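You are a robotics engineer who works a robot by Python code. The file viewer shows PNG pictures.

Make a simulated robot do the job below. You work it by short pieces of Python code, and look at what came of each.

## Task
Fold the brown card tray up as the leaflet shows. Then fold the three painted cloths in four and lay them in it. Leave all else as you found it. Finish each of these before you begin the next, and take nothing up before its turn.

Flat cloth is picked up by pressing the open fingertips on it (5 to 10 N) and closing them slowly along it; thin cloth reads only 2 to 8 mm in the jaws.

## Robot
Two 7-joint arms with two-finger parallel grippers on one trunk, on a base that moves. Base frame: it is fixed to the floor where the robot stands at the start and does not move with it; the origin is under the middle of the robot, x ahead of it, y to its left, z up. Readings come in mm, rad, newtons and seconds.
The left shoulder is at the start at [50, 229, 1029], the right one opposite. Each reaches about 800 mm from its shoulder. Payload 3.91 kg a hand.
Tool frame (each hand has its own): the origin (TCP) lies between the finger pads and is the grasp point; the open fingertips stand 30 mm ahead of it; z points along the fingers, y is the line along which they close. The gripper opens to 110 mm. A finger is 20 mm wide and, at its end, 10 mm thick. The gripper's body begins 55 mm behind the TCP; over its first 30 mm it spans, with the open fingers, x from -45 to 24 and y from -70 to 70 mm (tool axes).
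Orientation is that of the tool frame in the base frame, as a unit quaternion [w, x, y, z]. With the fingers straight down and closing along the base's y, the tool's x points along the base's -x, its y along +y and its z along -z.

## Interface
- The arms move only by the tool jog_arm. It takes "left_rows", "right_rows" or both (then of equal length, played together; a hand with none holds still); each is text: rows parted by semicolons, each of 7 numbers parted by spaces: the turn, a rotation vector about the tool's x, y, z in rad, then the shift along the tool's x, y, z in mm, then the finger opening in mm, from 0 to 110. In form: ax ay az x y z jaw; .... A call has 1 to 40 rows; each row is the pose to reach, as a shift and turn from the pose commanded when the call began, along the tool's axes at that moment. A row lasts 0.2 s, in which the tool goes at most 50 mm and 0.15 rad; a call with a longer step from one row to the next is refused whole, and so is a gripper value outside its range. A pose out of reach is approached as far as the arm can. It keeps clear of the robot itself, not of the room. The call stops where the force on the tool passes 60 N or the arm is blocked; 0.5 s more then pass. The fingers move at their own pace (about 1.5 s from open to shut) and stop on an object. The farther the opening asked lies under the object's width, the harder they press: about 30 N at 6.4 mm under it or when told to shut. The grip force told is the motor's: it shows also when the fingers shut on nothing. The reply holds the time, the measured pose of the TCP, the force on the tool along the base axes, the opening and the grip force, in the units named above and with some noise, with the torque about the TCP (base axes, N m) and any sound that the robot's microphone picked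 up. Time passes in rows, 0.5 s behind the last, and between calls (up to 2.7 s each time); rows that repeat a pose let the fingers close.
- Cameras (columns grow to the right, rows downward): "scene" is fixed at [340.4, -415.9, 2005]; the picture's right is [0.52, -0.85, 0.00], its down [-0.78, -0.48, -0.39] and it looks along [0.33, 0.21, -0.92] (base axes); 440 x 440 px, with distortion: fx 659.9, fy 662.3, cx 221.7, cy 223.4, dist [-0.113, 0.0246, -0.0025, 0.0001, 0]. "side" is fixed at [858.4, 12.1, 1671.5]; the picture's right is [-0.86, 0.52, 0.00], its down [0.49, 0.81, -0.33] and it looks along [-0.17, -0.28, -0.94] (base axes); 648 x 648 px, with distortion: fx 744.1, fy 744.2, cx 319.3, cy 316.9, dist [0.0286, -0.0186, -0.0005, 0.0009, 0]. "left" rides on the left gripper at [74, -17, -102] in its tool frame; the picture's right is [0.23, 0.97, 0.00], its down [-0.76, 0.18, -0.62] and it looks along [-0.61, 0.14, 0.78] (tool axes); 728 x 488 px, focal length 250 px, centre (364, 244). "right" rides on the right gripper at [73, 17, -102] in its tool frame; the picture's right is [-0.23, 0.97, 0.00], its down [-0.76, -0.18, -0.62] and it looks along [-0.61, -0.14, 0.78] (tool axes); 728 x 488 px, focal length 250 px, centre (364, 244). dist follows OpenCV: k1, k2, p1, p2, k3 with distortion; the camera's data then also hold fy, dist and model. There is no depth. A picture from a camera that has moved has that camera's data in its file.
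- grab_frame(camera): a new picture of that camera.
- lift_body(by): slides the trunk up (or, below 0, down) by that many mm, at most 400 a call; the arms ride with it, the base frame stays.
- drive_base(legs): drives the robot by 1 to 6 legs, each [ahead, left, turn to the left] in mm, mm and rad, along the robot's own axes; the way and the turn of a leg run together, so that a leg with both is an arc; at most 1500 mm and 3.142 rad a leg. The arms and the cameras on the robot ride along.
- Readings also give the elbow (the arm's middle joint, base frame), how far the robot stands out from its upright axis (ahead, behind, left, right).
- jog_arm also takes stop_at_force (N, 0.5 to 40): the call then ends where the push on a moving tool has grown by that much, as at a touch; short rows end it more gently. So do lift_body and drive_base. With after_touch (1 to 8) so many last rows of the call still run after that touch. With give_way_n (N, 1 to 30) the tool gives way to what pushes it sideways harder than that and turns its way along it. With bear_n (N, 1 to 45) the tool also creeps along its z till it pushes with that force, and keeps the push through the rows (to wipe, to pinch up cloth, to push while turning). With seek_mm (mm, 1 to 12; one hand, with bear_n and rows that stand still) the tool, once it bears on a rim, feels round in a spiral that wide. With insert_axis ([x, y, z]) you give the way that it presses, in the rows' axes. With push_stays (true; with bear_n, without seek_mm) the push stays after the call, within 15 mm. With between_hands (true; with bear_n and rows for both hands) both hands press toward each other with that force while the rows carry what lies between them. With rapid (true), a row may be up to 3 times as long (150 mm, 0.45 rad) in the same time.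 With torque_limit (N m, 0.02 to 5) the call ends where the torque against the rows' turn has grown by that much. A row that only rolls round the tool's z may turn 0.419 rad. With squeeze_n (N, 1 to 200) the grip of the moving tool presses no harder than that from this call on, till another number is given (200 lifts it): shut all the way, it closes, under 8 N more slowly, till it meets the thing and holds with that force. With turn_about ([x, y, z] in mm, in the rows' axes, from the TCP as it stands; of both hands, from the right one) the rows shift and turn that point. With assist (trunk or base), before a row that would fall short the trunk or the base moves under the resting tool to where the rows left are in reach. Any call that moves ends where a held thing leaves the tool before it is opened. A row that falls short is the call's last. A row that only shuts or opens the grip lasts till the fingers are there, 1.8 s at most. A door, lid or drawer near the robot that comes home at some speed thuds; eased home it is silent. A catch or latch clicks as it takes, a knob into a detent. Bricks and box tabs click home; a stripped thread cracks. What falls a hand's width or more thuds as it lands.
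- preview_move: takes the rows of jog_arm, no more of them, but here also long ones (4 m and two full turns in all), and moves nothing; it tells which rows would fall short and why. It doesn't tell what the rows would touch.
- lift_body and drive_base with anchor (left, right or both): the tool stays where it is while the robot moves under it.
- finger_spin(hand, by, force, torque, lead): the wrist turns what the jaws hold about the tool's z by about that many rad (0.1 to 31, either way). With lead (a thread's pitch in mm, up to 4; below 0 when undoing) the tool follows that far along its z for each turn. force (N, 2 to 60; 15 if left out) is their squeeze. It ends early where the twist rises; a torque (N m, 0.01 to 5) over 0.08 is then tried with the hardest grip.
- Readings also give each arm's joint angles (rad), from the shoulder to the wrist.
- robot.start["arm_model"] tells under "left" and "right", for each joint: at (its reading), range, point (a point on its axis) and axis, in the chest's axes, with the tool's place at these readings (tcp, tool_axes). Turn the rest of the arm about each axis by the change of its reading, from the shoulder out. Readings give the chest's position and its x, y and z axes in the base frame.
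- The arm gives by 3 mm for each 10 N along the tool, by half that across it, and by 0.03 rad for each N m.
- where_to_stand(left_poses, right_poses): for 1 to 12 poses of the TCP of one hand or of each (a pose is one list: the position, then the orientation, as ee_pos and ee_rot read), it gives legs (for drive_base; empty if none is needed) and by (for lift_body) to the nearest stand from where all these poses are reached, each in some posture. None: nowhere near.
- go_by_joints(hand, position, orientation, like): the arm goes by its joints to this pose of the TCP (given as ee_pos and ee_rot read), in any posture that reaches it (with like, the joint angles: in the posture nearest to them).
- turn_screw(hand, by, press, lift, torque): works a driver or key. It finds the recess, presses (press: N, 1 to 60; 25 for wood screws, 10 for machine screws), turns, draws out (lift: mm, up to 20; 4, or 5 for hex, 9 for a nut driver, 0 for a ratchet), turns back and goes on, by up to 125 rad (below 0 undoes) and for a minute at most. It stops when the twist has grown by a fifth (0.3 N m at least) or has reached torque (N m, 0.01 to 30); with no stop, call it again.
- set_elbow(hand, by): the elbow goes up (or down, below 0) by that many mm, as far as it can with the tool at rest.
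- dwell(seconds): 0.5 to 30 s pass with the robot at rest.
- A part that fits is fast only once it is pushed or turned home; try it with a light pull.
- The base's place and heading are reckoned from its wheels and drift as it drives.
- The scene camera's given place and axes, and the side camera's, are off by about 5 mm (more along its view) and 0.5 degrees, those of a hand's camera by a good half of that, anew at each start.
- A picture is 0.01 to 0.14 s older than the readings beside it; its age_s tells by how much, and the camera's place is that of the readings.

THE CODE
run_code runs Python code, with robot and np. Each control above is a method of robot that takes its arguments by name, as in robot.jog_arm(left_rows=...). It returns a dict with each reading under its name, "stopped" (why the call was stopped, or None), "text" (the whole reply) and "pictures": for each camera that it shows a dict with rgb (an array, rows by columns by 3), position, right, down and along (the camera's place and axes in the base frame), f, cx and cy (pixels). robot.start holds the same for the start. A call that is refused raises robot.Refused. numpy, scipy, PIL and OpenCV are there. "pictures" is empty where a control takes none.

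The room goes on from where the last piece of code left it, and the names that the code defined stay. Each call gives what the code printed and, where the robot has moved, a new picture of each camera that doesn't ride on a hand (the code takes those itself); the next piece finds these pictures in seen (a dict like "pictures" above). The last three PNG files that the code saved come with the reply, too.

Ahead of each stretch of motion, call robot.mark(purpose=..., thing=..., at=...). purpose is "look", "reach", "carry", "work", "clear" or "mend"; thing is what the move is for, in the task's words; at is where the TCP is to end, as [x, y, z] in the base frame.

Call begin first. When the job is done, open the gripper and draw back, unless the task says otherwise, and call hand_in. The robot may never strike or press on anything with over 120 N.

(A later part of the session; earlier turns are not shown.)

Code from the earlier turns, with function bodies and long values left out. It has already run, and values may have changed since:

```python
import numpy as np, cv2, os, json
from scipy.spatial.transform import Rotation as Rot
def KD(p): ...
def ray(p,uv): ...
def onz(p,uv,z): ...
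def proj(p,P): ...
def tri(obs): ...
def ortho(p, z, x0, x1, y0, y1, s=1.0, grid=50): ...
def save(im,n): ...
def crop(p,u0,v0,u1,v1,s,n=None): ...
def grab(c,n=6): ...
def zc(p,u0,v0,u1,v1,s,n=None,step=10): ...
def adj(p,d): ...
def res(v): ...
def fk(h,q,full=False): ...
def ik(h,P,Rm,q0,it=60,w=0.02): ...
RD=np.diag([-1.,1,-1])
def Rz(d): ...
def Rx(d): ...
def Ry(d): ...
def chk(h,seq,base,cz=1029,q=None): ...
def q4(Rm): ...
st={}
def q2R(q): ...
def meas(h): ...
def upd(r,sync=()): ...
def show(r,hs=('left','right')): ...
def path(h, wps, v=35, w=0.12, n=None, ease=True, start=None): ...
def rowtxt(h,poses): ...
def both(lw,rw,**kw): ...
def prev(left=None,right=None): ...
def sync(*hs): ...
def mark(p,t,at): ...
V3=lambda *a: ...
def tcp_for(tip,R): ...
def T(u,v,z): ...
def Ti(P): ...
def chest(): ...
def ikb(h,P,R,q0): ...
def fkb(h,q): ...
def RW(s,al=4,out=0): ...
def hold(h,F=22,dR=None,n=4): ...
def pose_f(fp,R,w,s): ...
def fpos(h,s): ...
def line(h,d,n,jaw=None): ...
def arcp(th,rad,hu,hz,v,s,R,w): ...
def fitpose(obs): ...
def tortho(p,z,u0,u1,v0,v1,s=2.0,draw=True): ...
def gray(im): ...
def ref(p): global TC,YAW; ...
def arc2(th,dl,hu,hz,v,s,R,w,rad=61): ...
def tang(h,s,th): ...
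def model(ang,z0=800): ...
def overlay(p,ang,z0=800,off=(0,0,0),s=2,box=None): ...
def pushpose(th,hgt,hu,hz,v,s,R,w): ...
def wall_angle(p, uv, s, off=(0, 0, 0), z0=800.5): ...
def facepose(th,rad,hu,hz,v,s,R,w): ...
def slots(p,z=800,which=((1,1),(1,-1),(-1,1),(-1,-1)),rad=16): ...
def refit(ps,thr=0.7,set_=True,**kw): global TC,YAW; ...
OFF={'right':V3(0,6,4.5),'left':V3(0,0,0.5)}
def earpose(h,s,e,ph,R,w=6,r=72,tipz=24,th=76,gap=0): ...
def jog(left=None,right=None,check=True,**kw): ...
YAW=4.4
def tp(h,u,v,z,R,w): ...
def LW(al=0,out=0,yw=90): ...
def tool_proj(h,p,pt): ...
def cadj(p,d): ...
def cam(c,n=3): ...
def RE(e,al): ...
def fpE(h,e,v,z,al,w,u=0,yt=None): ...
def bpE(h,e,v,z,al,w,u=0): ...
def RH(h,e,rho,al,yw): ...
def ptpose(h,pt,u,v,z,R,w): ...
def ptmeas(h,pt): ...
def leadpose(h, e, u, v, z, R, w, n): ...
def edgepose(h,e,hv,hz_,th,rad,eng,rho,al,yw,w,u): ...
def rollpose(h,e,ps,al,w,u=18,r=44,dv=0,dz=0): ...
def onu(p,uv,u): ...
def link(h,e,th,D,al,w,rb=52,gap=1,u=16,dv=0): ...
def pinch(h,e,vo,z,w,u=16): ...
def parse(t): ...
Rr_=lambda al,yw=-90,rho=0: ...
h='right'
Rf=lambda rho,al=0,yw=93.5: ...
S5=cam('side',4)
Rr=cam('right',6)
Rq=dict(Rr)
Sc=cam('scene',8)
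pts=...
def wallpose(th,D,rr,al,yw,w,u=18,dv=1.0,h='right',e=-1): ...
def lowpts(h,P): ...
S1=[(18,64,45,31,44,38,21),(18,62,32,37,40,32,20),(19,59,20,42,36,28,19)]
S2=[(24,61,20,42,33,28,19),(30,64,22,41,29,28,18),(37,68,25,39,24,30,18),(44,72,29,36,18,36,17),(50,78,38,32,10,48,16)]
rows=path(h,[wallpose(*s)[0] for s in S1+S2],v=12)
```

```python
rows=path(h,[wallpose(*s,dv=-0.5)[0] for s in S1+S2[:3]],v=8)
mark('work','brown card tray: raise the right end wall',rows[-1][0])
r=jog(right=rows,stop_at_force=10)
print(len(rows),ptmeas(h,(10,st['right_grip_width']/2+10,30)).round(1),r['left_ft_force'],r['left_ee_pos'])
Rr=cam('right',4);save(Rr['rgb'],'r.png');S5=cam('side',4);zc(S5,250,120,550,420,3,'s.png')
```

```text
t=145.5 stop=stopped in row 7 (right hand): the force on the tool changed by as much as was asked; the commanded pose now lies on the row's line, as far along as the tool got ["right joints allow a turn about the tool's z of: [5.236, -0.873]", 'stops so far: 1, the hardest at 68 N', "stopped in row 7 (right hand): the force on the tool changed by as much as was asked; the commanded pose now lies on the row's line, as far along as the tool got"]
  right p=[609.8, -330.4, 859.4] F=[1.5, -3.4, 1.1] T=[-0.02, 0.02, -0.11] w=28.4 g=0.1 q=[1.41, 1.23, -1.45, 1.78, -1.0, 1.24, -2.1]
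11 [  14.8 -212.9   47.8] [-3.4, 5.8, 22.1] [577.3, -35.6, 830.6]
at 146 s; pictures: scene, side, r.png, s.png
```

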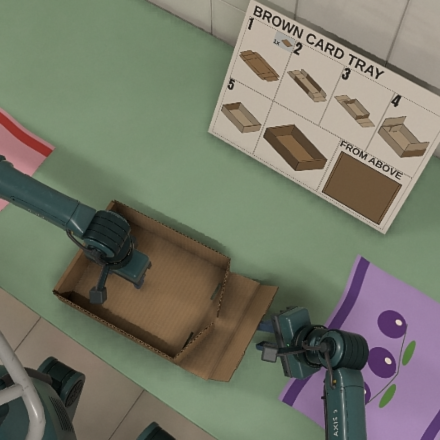

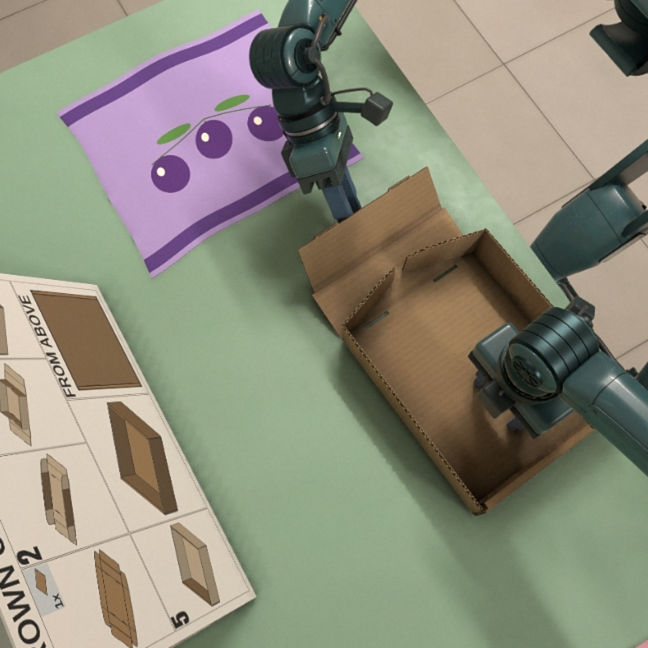

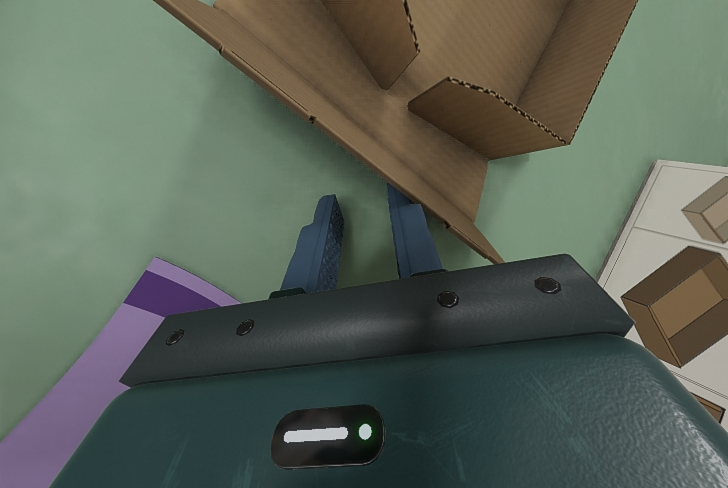

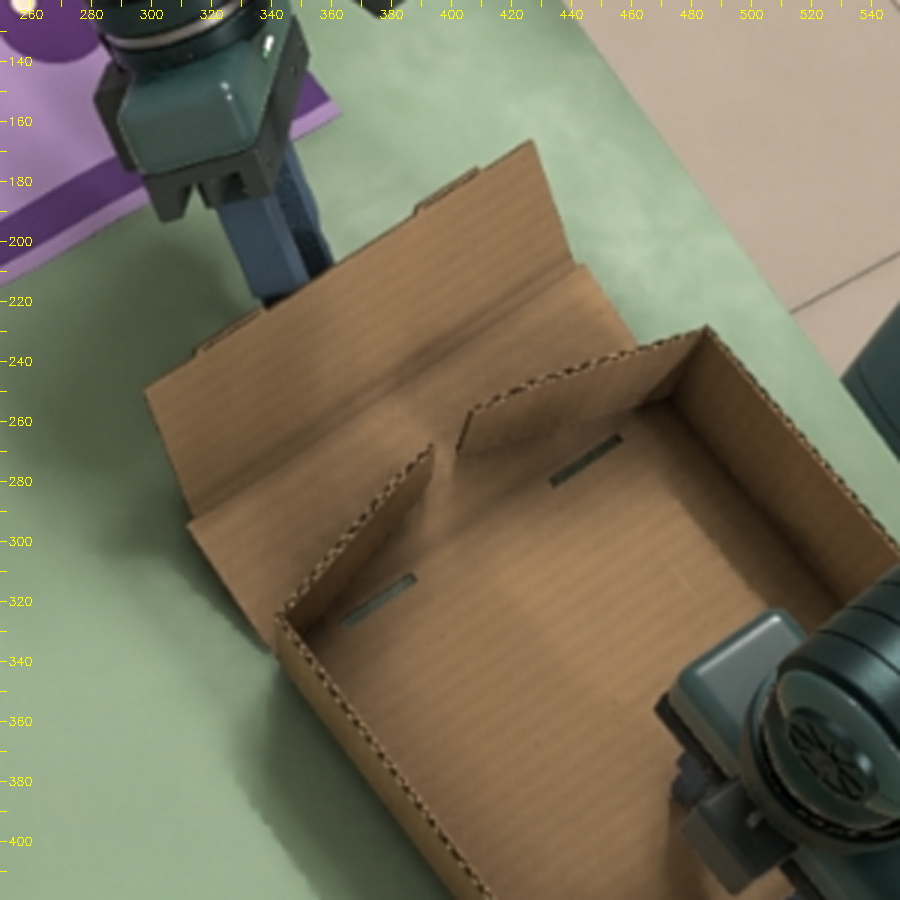

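```python
p_,R_=meas(h);print(Rot.from_matrix(Rz(-YAW)@R_@RD.T).as_euler('XYZ',degrees=True).round(1))
def arcp(ang,rad,al,yw,w,u=18):
    a=np.radians(ang);d=a+np.radians(20)
    return leadpose(h,-1,u,126.8+rad*np.cos(a),-1.25+rad*np.sin(a),RH(h,-1,0,al,-yw),w,(-np.sin(d),np.cos(d)))
rows=path(h,[arcp(*s) for s in[(34,98.5,39,36,28,20),(40,99,39,33,28,19),(47,99.5,38,28,28,19),(54,100.5,36,22,28,18)]],v=7)
r=jog(right=rows,stop_at_force=13)
print(len(rows),ptmeas(h,(10,st['right_grip_width']/2+10,30)).round(1),r['left_ft_force'],r['left_ee_pos'])
Rr=cam('right',4);save(Rr['rgb'],'r.png');S5=cam('side',4);zc(S5,250,120,550,420,3,'s.png')
```

```text
[ 39.4  -0.8 -38.9]
t=147.8 stop=None ["right joints allow a turn about the tool's z of: [5.411, -0.698]", 'stops so far: 1, the hardest at 68 N']
  right p=[609.5, -303.1, 892.1] F=[1.3, -2.5, -2.1] T=[-0.14, 0.03, -0.05] w=28.1 g=0.1 q=[1.46, 1.16, -1.4, 1.81, -1.05, 1.32, -2.23]
8 [   8.  -185.3   78.9] [-4.2, 5.2, 22.1] [577.1, -36.0, 830.6]
at 148 s; pictures: scene, side, r.png, s.png
```

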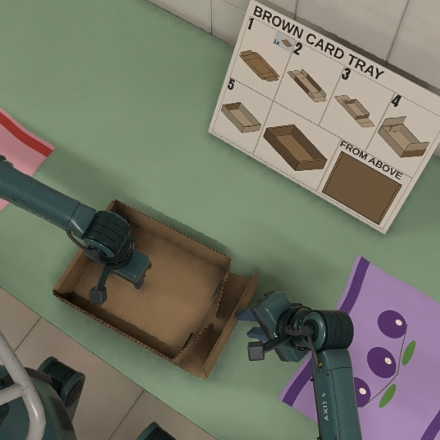

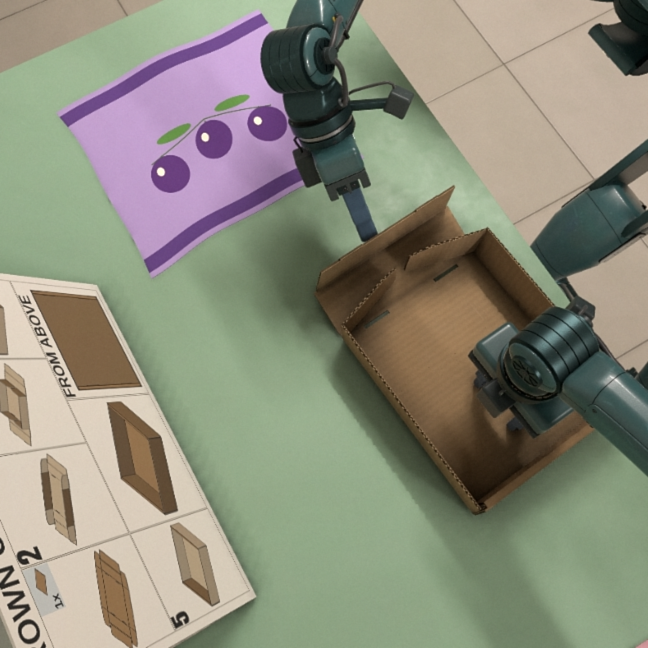

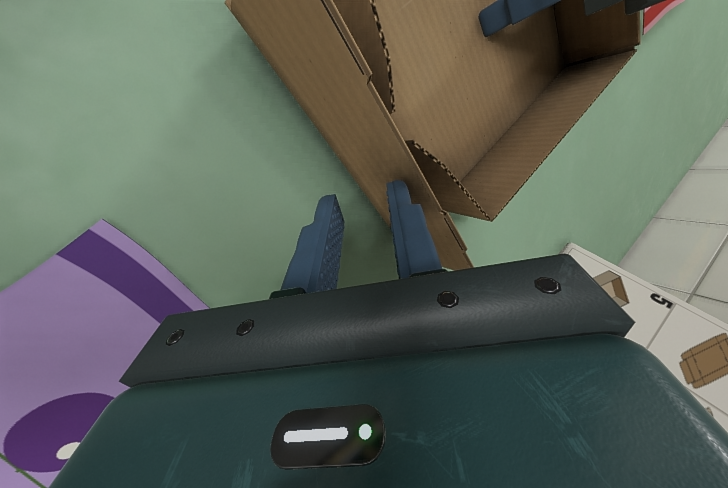

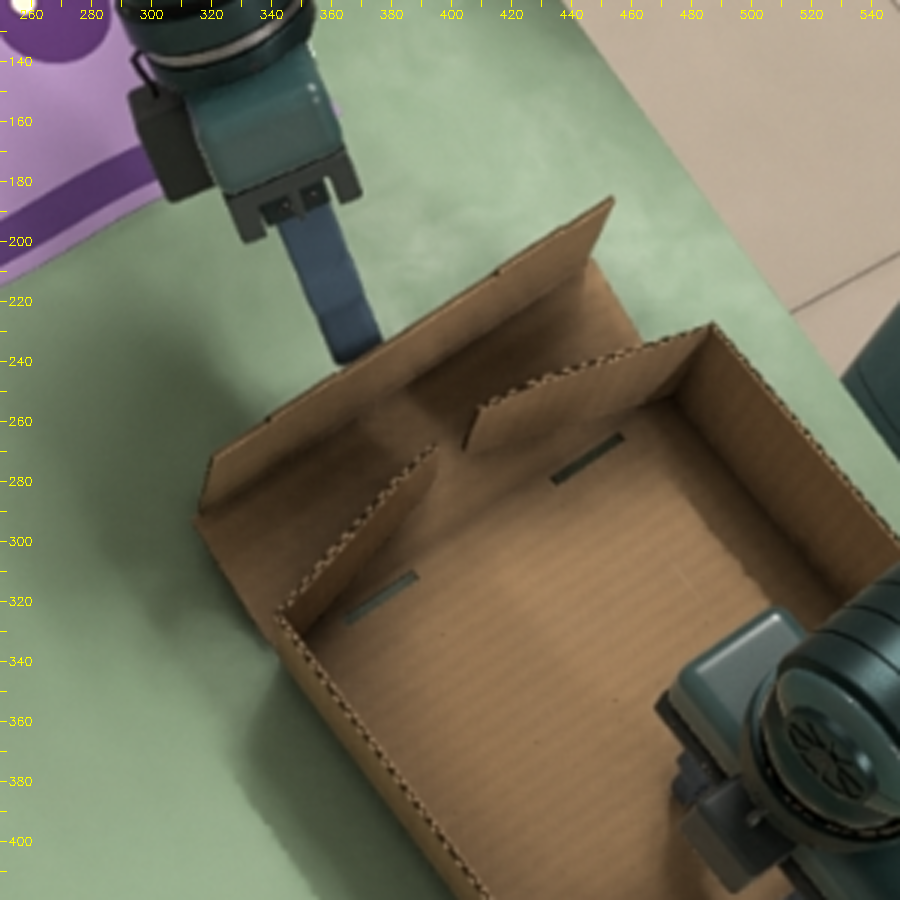

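```python
Rr=cam('right',6);Rq=dict(Rr);Rq['position']=np.array(Rr['position'])-OFF['right']
Sc=cam('scene',10);S5=cam('side',8);L=cam('left',6)
zc(Sc,160,250,300,390,6,'sc.png');zc(S5,300,170,500,350,5,'s.png');zc(Rr,220,0,660,300,2,'r.png')
```

```text
at 148 s; pictures: sc.png, s.png, r.png
```

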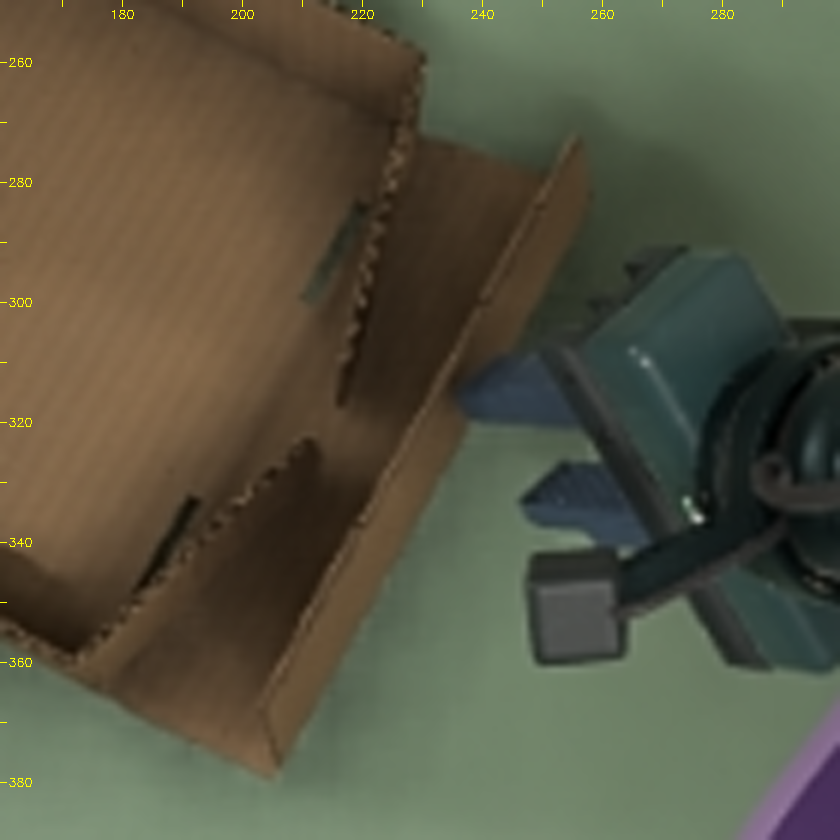

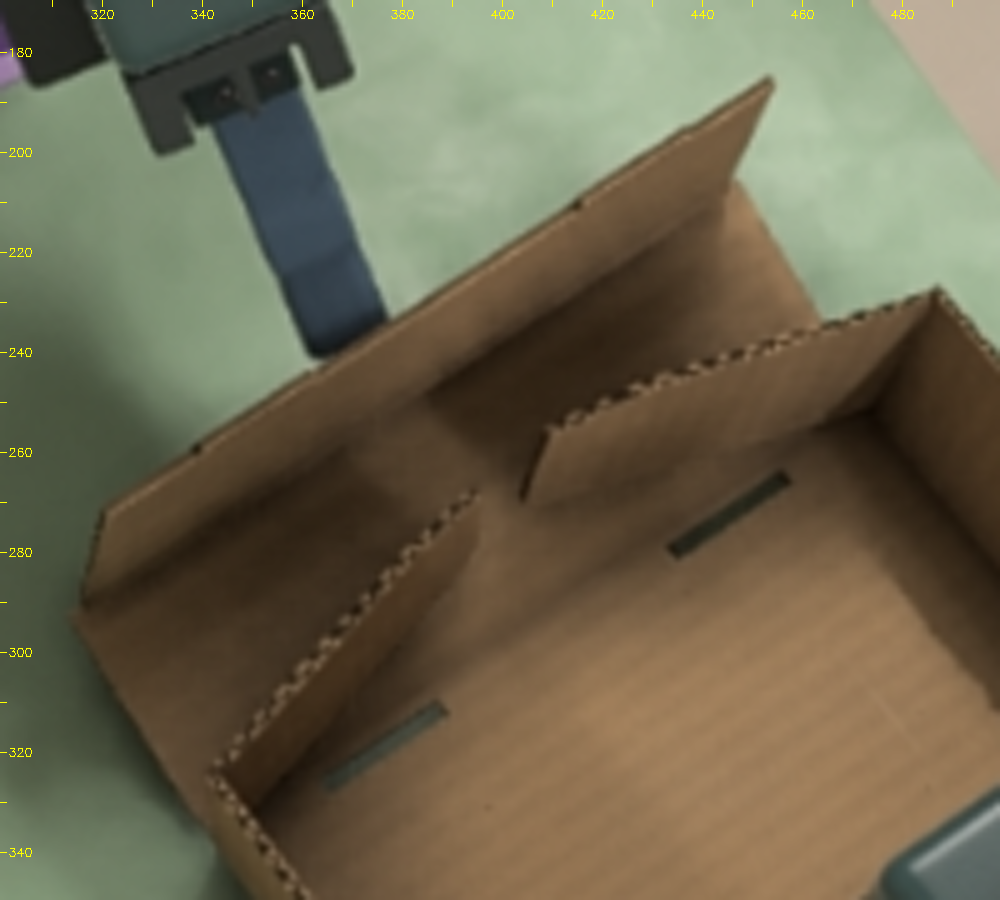

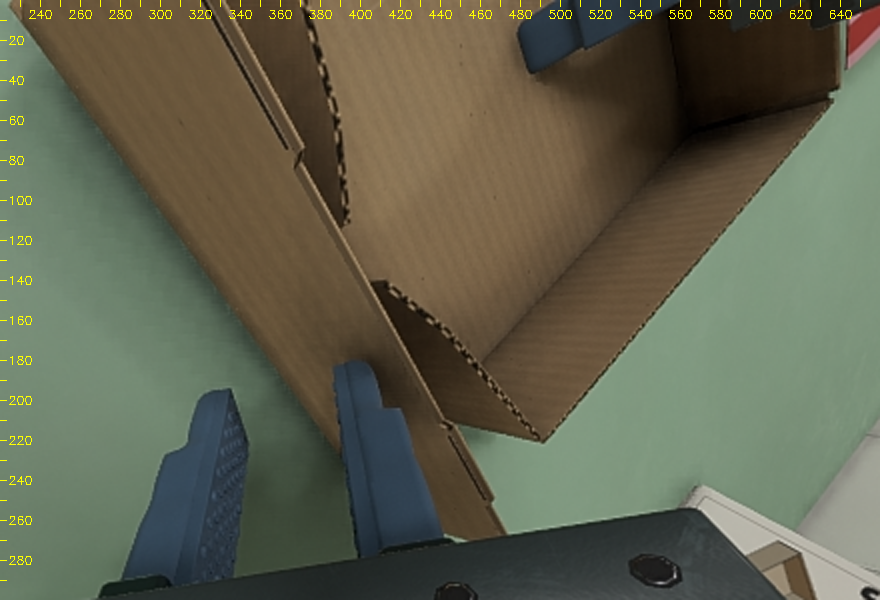

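```python
pts={'free+':((320.5,271.5),None,(255.8,272.5)),'free-':((453.7,185),None,(203,367)),'top+':((314.3,293.5),None,None),'top-':((447,206),None,(205.5,379.3)),'ear+top':((394.7,268),(412,141),(216.7,317)),'ear-top':((409,255.5),(393,112),(211.5,323)),'ear+hinge':((342,324),(491,220),(230,258.5)),'ear-hinge':((487,227.5),None,(172,360)),'tab+in':((361,243.5),(441,211),(240.3,300)),'tab-in':((415,210.5),(368,77),(220,336.5))}
for k,(a,b,c) in pts.items():
    o=[(S5,a)]+([(Rq,b)] if b else [])+([(Sc,c)] if c else [])
    if len(o)>1: X,e=tri(o);print(k,(Ti(X)-[0,0,800]).round(1),e)
for x in(10,-10):
    for y in(0,10): print('B',x,y,ptmeas(h,(x,14+y,30)).round(1),' A',ptmeas(h,(x,-14-y,30)).round(1))
```

```text
free+ [  92.2 -182.5   91.5] [0.4, 0.4]
free- [ -99.3 -179.7   92.3] [0.8, 0.8]
top- [-106.6 -185.1   23. ] [0.2, 0.2]
ear+top [   4.2 -150.3   46.7] [2.4, 4.4, 6.2]
ear-top [ -16.  -150.9   50. ] [0.5, 0.9, 1.2]
ear+hinge [ 103.5 -125.4   60.8] [0.7, 0.9, 1.1]
ear-hinge [-109.7 -122.2   62.6] [0.2, 0.2]
tab+in [  33.8 -182.6   90.1] [1.7, 1.1, 1.9]
tab-in [ -41.4 -180.9   90.7] [0.6, 1.6, 2.0]
B 10 0 [   4.3 -192.8   73.4]  A [  -6.  -213.8   58. ]
B 10 10 [   8.  -185.3   78.8]  A [  -9.6 -221.4   52.5]
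B -10 0 [  22.9 -198.6   68.9]  A [  12.6 -219.7   53.5]
B -10 10 [  26.6 -191.1   74.3]  A [   9.  -227.2   48. ]
at 148 s; pictures: none, as the robot has not moved
```

```python
def padpose(which,v,z,al,w,u=18,yw=0):
    s=1 if which=='B' else -1
    return ptpose(h,(0,s*w/2,30),u,-v,z,RH(h,-1,0,al,-yw),w)
w1=leadpose(h,-1,18,186.5,88,RH(h,-1,0,43,-10),34,(-1,0))
w2=padpose('B',190,95.5,50,40)
w3=padpose('B',192,95.5,50,40)
mark('mend','brown card tray: take the right end flap between the fingers',w3[0])
r=jog(right=path(h,[w1,w2,w3],v=10,w=0.11))
print(ptmeas(h,(0,20,30)).round(1),ptmeas(h,(0,-20,30)).round(1))
Rr=cam('right',4);save(Rr['rgb'],'r.png');S5=cam('side',4);zc(S5,250,120,550,420,3,'s.png')
```

```text
t=149.5 stop=None ["right joints allow a turn about the tool's z of: [6.109, -0.175]", 'stops so far: 1, the hardest at 68 N']
  right p=[616.7, -305.1, 904.2] F=[0.5, -0.4, -1.2] T=[-0.09, 0.05, -0.01] w=39.7 g=0.3 q=[1.33, 1.18, -1.29, 1.72, -0.83, 1.28, -2.8]
[  15.3 -190.7   96.1] [  15.8 -216.    65.2]
at 149 s; pictures: scene, side, r.png, s.png
```

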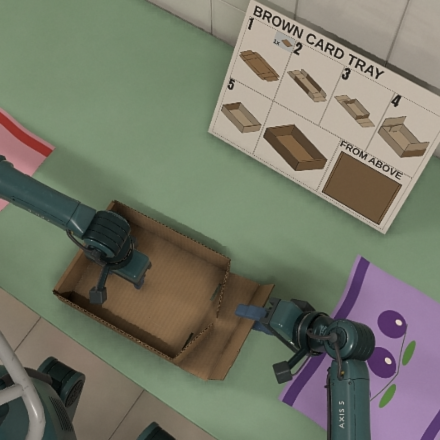

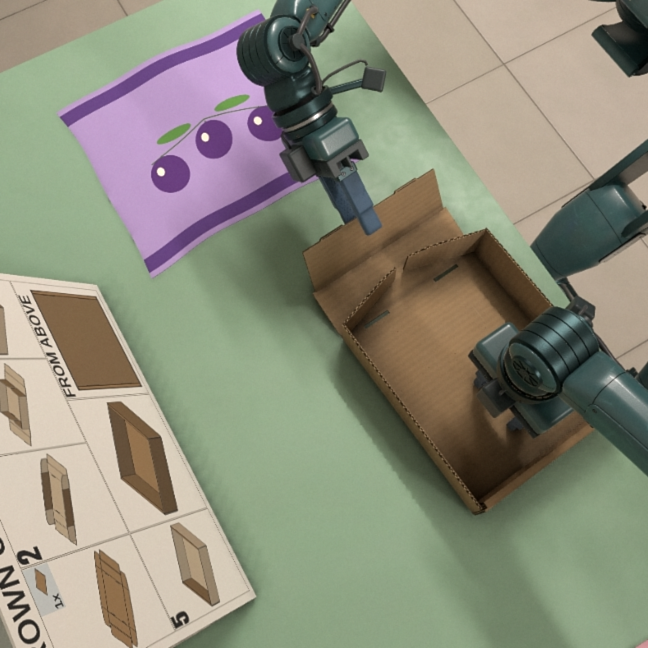

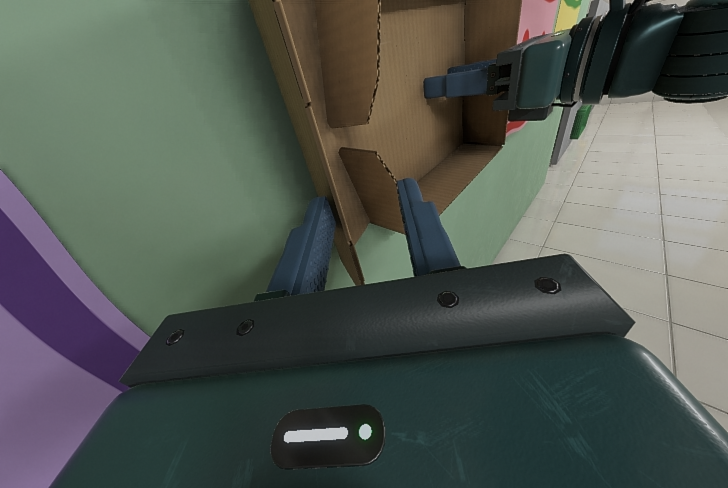

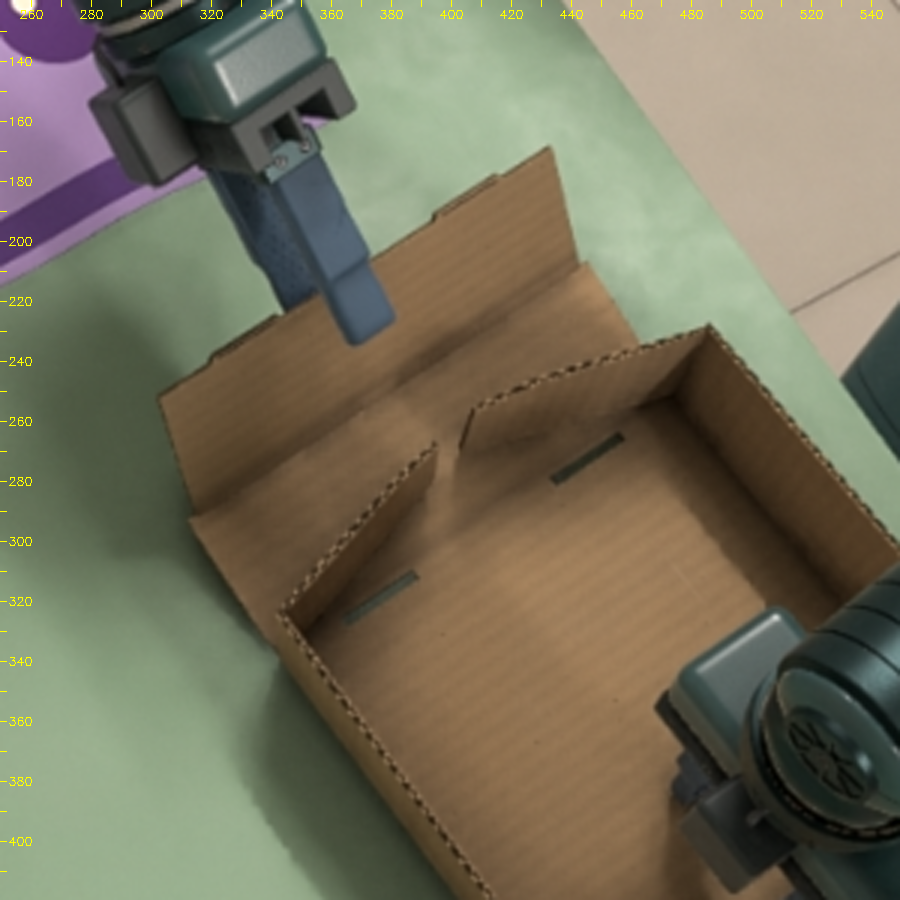

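```python
def pinp(th,D,rr,w,al=None,dv=1.5,jaw=None,u=17):
    t,d=np.radians(th),np.radians(D);m=(t+d)/2
    H2=np.array([127.3+dv,-1.25])+64.6*np.array([np.cos(t),np.sin(t)])+5.3*np.array([np.cos(m),np.sin(m)])
    q=H2+rr*np.array([np.cos(d),np.sin(d)])+1.25*np.array([np.sin(d),-np.cos(d)])
    P=padpose('A',q[0],q[1],90-D if al is None else al,w,u)
    return (P[0],P[1],w if jaw is None else jaw)
wp=[pinp(16,57,45,30,46),pinp(14,52,41,16,42),pinp(13,50,39,8,40)]
for P in wp: print(lowpts(h,P))
rows=path(h,wp,v=9,w=0.1)
rows+=[pinp(13,50,39,2.5,jaw=0)]*2
mark('mend','brown card tray: pinch the right end flap',rows[-1][0])
r=jog(right=rows,squeeze_n=16)
print(r['left_ft_force'])
Rr=cam('right',4);save(Rr['rgb'],'r.png');S5=cam('side',4);zc(S5,250,120,550,420,3,'s.png')
```

```text
(array([   7., -228.,   50.]), array([  62., -320.,   76.]))
(array([   7., -230.,   42.]), array([  62., -325.,   70.]))
(array([   7., -230.,   39.]), array([  62., -327.,   68.]))
t=151.5 stop=None ["right joints allow a turn about the tool's z of: [5.934, -0.175]", 'stops so far: 1, the hardest at 68 N']
  right p=[617.0, -317.5, 872.8] F=[-0.6, 0.0, 0.0] T=[-0.06, 0.24, -0.16] w=2.0 g=27.9 q=[1.36, 1.18, -1.35, 1.74, -1.0, 1.3, -2.74]
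[-3.7, 4.2, 21.9]
at 152 s; pictures: scene, side, r.png, s.png
```

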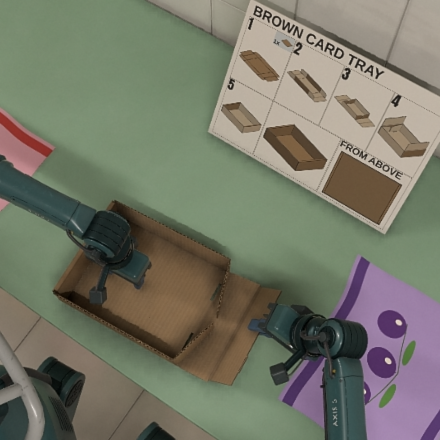

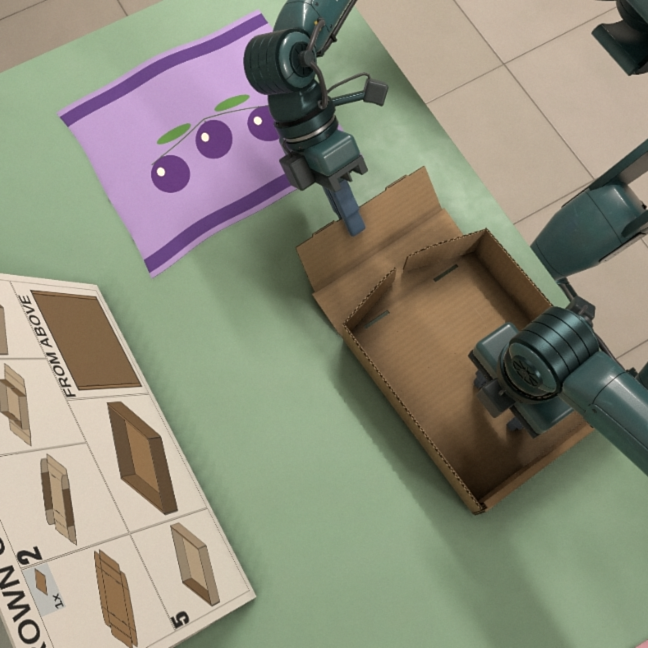

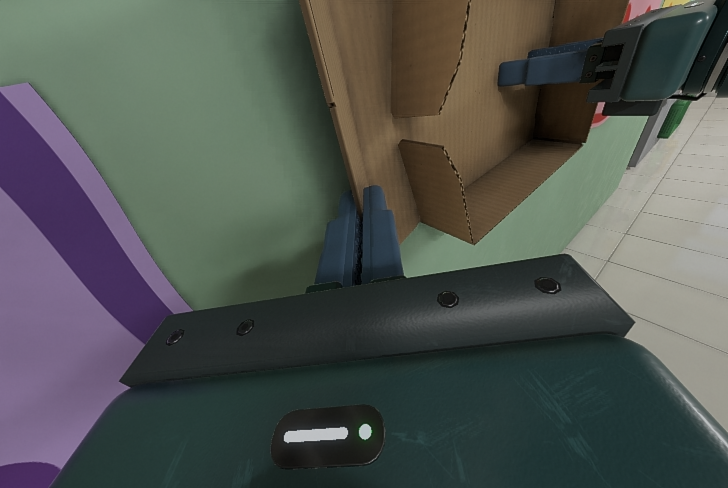

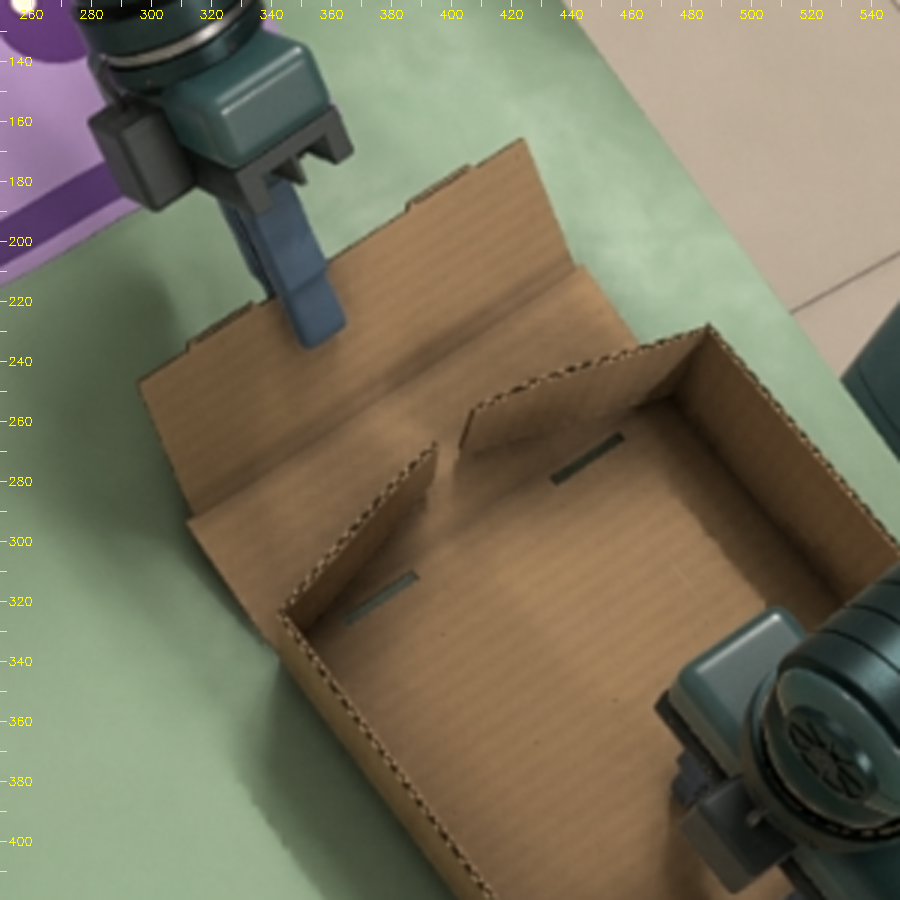

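```python
RLt=lambda tau,yw=90: RH('left',1,0,tau,yw)
LC=(-10,0,30)
lw=[tp('left',0,40,45,RLt(2,6),52),tp('left',-2,-30,88,RLt(15,50),56),ptpose('left',LC,-4,-146,84,RLt(28),60)]
mark('mend','brown card tray: draw the two right ears in',lw[-1][0])
r=jog(left=path('left',lw,v=30,w=0.135));sync('left')
print(ptmeas('left',LC).round(1),r['right_ft_force'])
L=cam('left',4);save(L['rgb'],'l.png');Rr=cam('right',4);save(Rr['rgb'],'r.png')
```

```text
! left off by [ 0.5 -0.3 -9.7]
t=155.0 stop=None ["left joints allow a turn about the tool's z of: [2.967, -4.189]", 'stops so far: 1, the hardest at 68 N']
  left p=[588.4, -221.7, 906.5] F=[0.2, 0.5, 0.1] T=[-0.05, 0.03, -0.01] w=59.6 g=0.1 q=[1.78, 0.1, -1.67, 1.58, -1.34, 1.0, -0.04]
[  -3.5 -146.4   74.3] [-0.2, 0.4, 0.0]
at 155 s; pictures: scene, side, l.png, r.png
```

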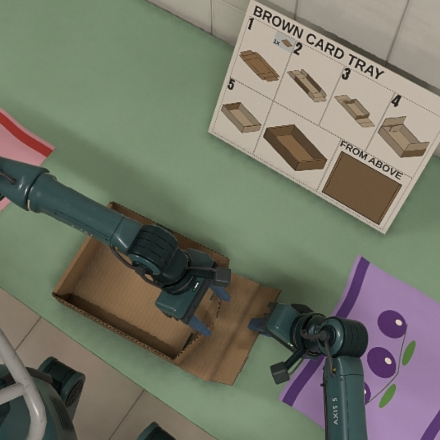

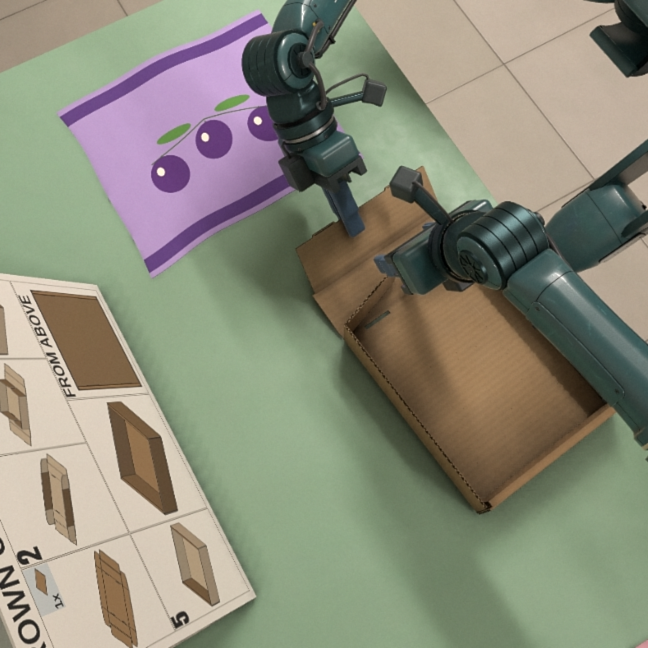

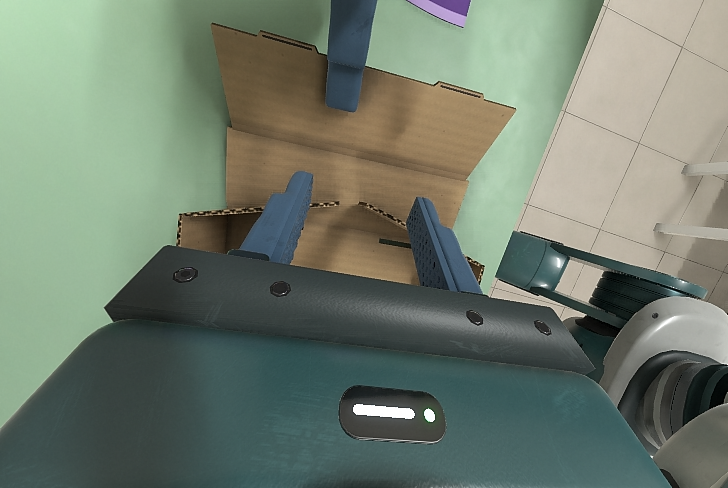

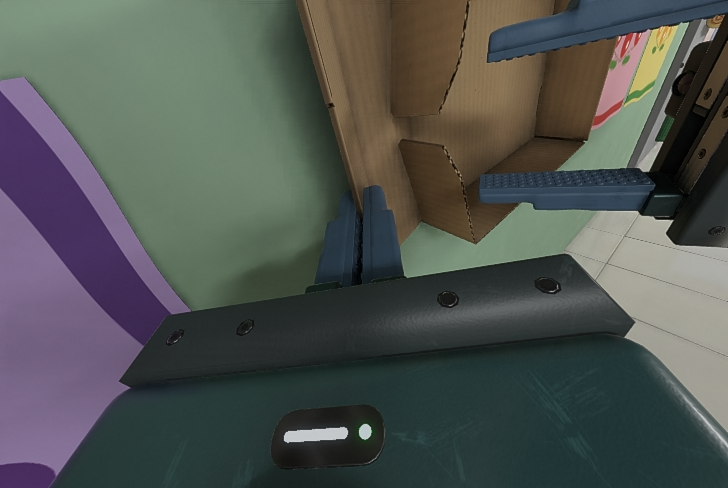

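```python
lw=[ptpose('left',LC,-4,v,z,RLt(28),60) for v,z in[(-158,56),(-159,42),(-147,27),(-124,12),(-102,2.5)]]
mark('mend','brown card tray: draw the two right ears in',lw[-1][0])
r=jog(left=path('left',lw,v=13))
print(ptmeas('left',LC).round(1),r['right_ft_force'],r['right_torque'])
if np.linalg.norm(r['left_ft_force'])<8:
    r=hold('left',22);print(ptmeas('left',LC).round(1),r['right_ft_force'],r['right_torque'])
L=cam('left',4);save(L['rgb'],'l.png');Rr=cam('right',4);save(Rr['rgb'],'r.png')
```

```text
! left off by [ 5.  -3.  19.7]
t=157.5 stop=None ["left joints allow a turn about the tool's z of: [2.967, -4.363]", 'stops so far: 1, the hardest at 68 N']
  left p=[589.6, -180.6, 854.4] F=[6.9, -6.4, 34.5] T=[0.36, -1.38, -0.45] w=61.0 g=4.1 q=[1.74, 0.22, -1.79, 1.74, -1.49, 0.86, -0.02]
[   2.5 -106.    22.4] [2.5, 1.1, 0.0] [0.02, 0.19, -0.02]
at 158 s; pictures: scene, side, l.png, r.png
```

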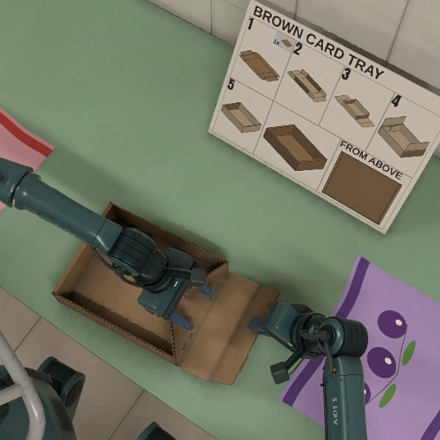

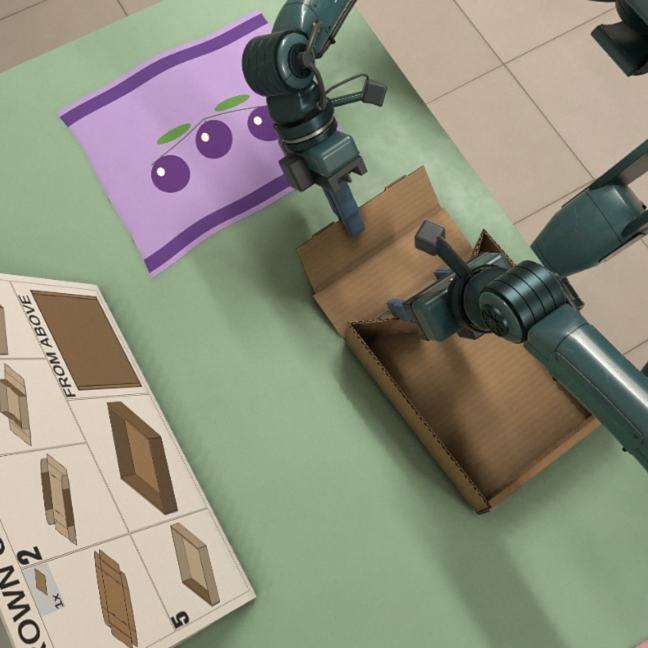

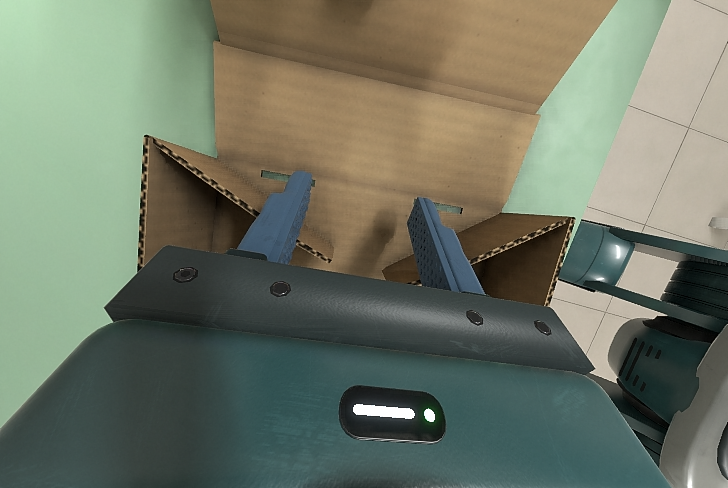

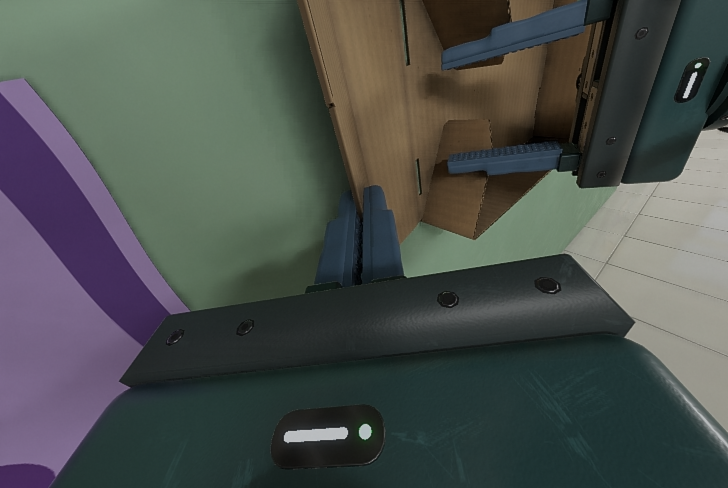

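```python
lw=[ptpose('left',LC,u,v,z,RLt(28),60) for u,v,z in[(-2,-104,22),(-2,-100,27),(-2,-87,28)]]
r=jog(left=path('left',lw,v=11))
print(ptmeas('left',LC).round(1),r['right_ft_force'],r['right_torque'])
r=jog(left=path('left',[ptpose('left',LC,-2,-101.5,0,RLt(28),60)],v=8),stop_at_force=7)
print(ptmeas('left',LC).round(1),r['right_ft_force'],r['right_torque'])
L=cam('left',4);save(L['rgb'],'l.png');Rr=cam('right',4);save(Rr['rgb'],'r.png')
```

```text
t=159.1 stop=None ["left joints allow a turn about the tool's z of: [2.967, -4.363]", 'stops so far: 1, the hardest at 68 N']
  left p=[585.3, -162.1, 860.6] F=[0.8, -0.4, -0.1] T=[-0.01, 0.04, -0.04] w=59.5 g=0.1 q=[1.74, 0.28, -1.76, 1.77, -1.42, 0.91, -0.05]
[ -2.2 -86.7  28.4] [-0.5, 0.9, 0.0] [0.0, 0.12, 0.04]
t=160.2 stop=stopped in row 3 (left hand): the force on the tool changed by as much as was asked; the commanded pose now lies on the row's line, as far along as the tool got ["left joints allow a turn about the tool's z of: [2.967, -4.363]", 'stops so far: 1, the hardest at 68 N', "stopped in row 3 (left hand): the force on the tool changed by as much as was asked; the commanded pose now lies on the row's line, as far along as the tool got"]
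  left p=[585.5, -164.1, 858.4] F=[0.0, 0.1, 0.9] T=[-0.03, 0.0, 0.0] w=59.5 g=0.0 q=[1.73, 0.27, -1.76, 1.76, -1.42, 0.91, -0.05]
[ -2.2 -88.7  26.2] [-0.1, 0.3, 0.0] [-0.04, 0.1, -0.02]
at 160 s; pictures: scene, side, l.png, r.png
```

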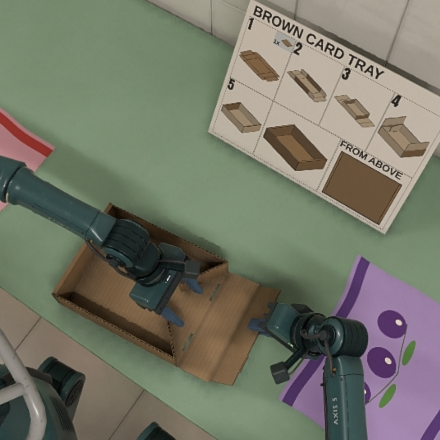

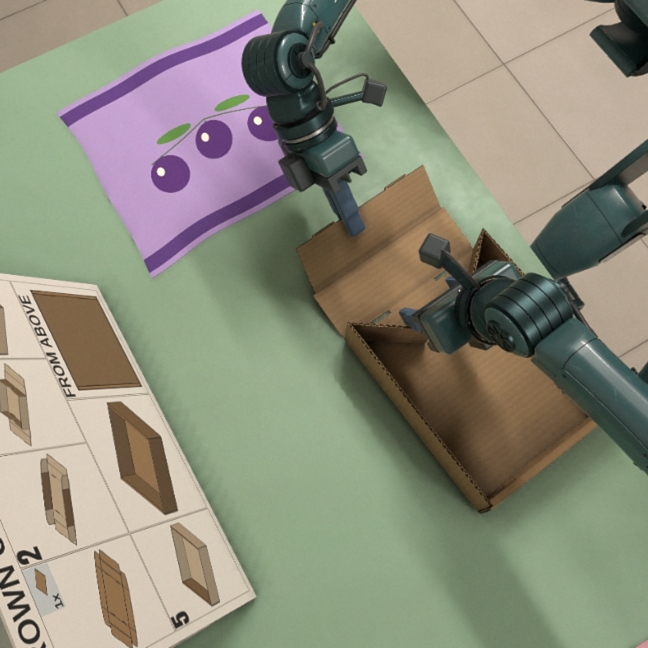

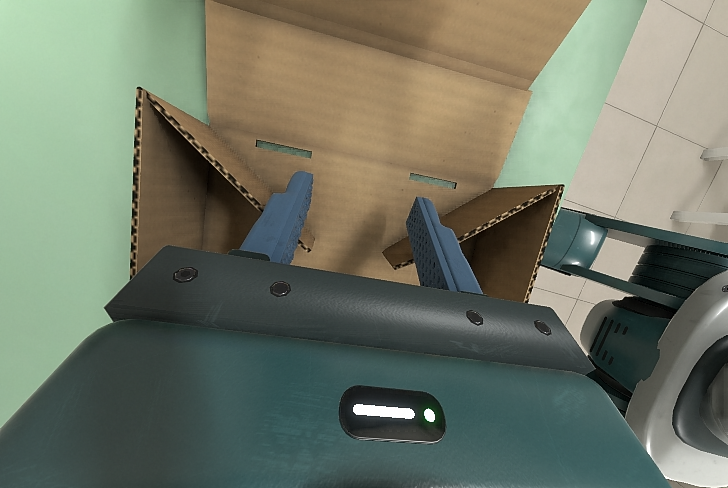

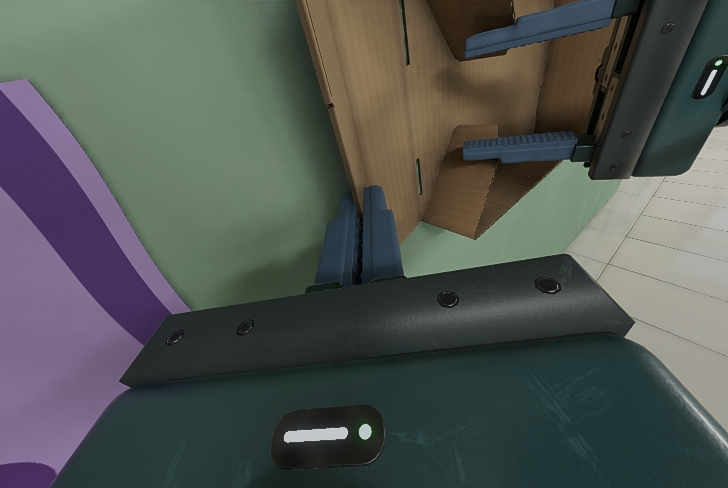

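```python
r=hold('left',13);print(ptmeas('left',LC).round(1),r['right_ft_force'],r['right_torque'])
Rr=cam('right',4);Rq=dict(Rr);Rq['position']=np.array(Rr['position'])-OFF['right']
zc(Rr,340,0,500,260,4,'r.png')
wp=[pinp(th,D,39,2.5,jaw=0) for th,D in[(25,52),(40,55),(55,59),(67,62),(75,65)]]
rows=path(h,wp,v=8)
print(robot.preview_move(right_rows=rowtxt(h,rows))['text'])
for uv in[(418,160),(421,194),(409,64)]: print(Ti(np.ravel(onz(Rq,uv,800))).round(1))
```

```text
t=161.2 stop=None ["left joints allow a turn about the tool's z of: [2.967, -4.363]", 'stops so far: 1, the hardest at 68 N']
  left p=[585.5, -164.3, 857.4] F=[0.5, -0.2, 13.3] T=[0.06, 0.03, -0.01] w=59.5 g=0.0 q=[1.73, 0.27, -1.76, 1.76, -1.43, 0.9, -0.04]
[ -2.1 -89.1  25.3] [1.2, 0.4, -0.1] [-0.02, 0.13, 0.01]
every row is in reach
[  34.1 -120.5  800. ]
[  69.1 -120.5  800. ]
[ -39.3 -121.   800. ]
at 161 s; pictures: scene, side, r.png
```

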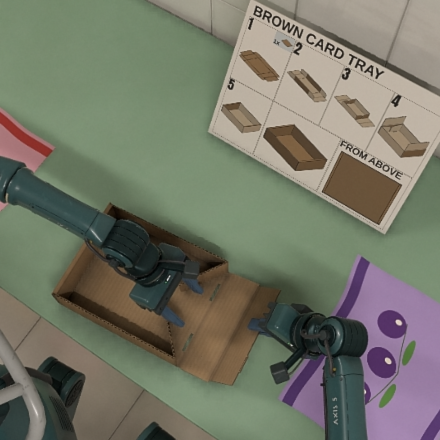

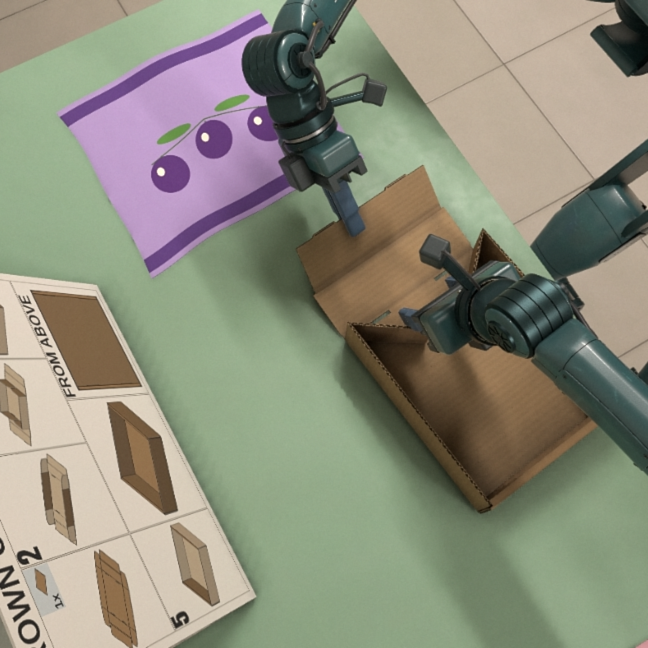

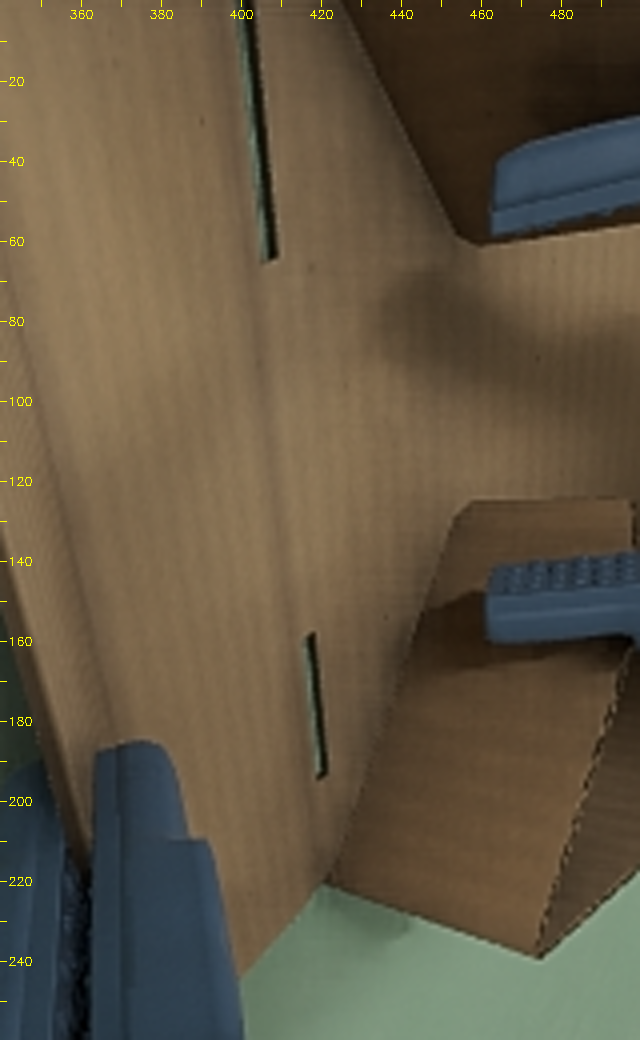

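```python
mark('work','brown card tray: raise the right end wall',rows[-1][0])
r=jog(right=rows,stop_at_force=14)
print(len(rows),r['left_ft_force'],r['left_ee_pos'])
Rr=cam('right',4);save(Rr['rgb'],'r.png');S5=cam('side',4);zc(S5,250,120,550,420,3,'s.png')
```

```text
t=165.4 stop=None ["right joints allow a turn about the tool's z of: [5.76, -0.698]", 'stops so far: 1, the hardest at 68 N']
  right p=[612.2, -254.6, 932.9] F=[0.1, -0.5, -11.5] T=[-0.51, 0.11, 0.01] w=2.4 g=16.0 q=[1.58, 0.97, -1.35, 1.84, -1.19, 1.47, -2.32]
13 [0.1, 0.8, 14.5] [585.7, -164.1, 857.7]
at 165 s; pictures: scene, side, r.png, s.png
```

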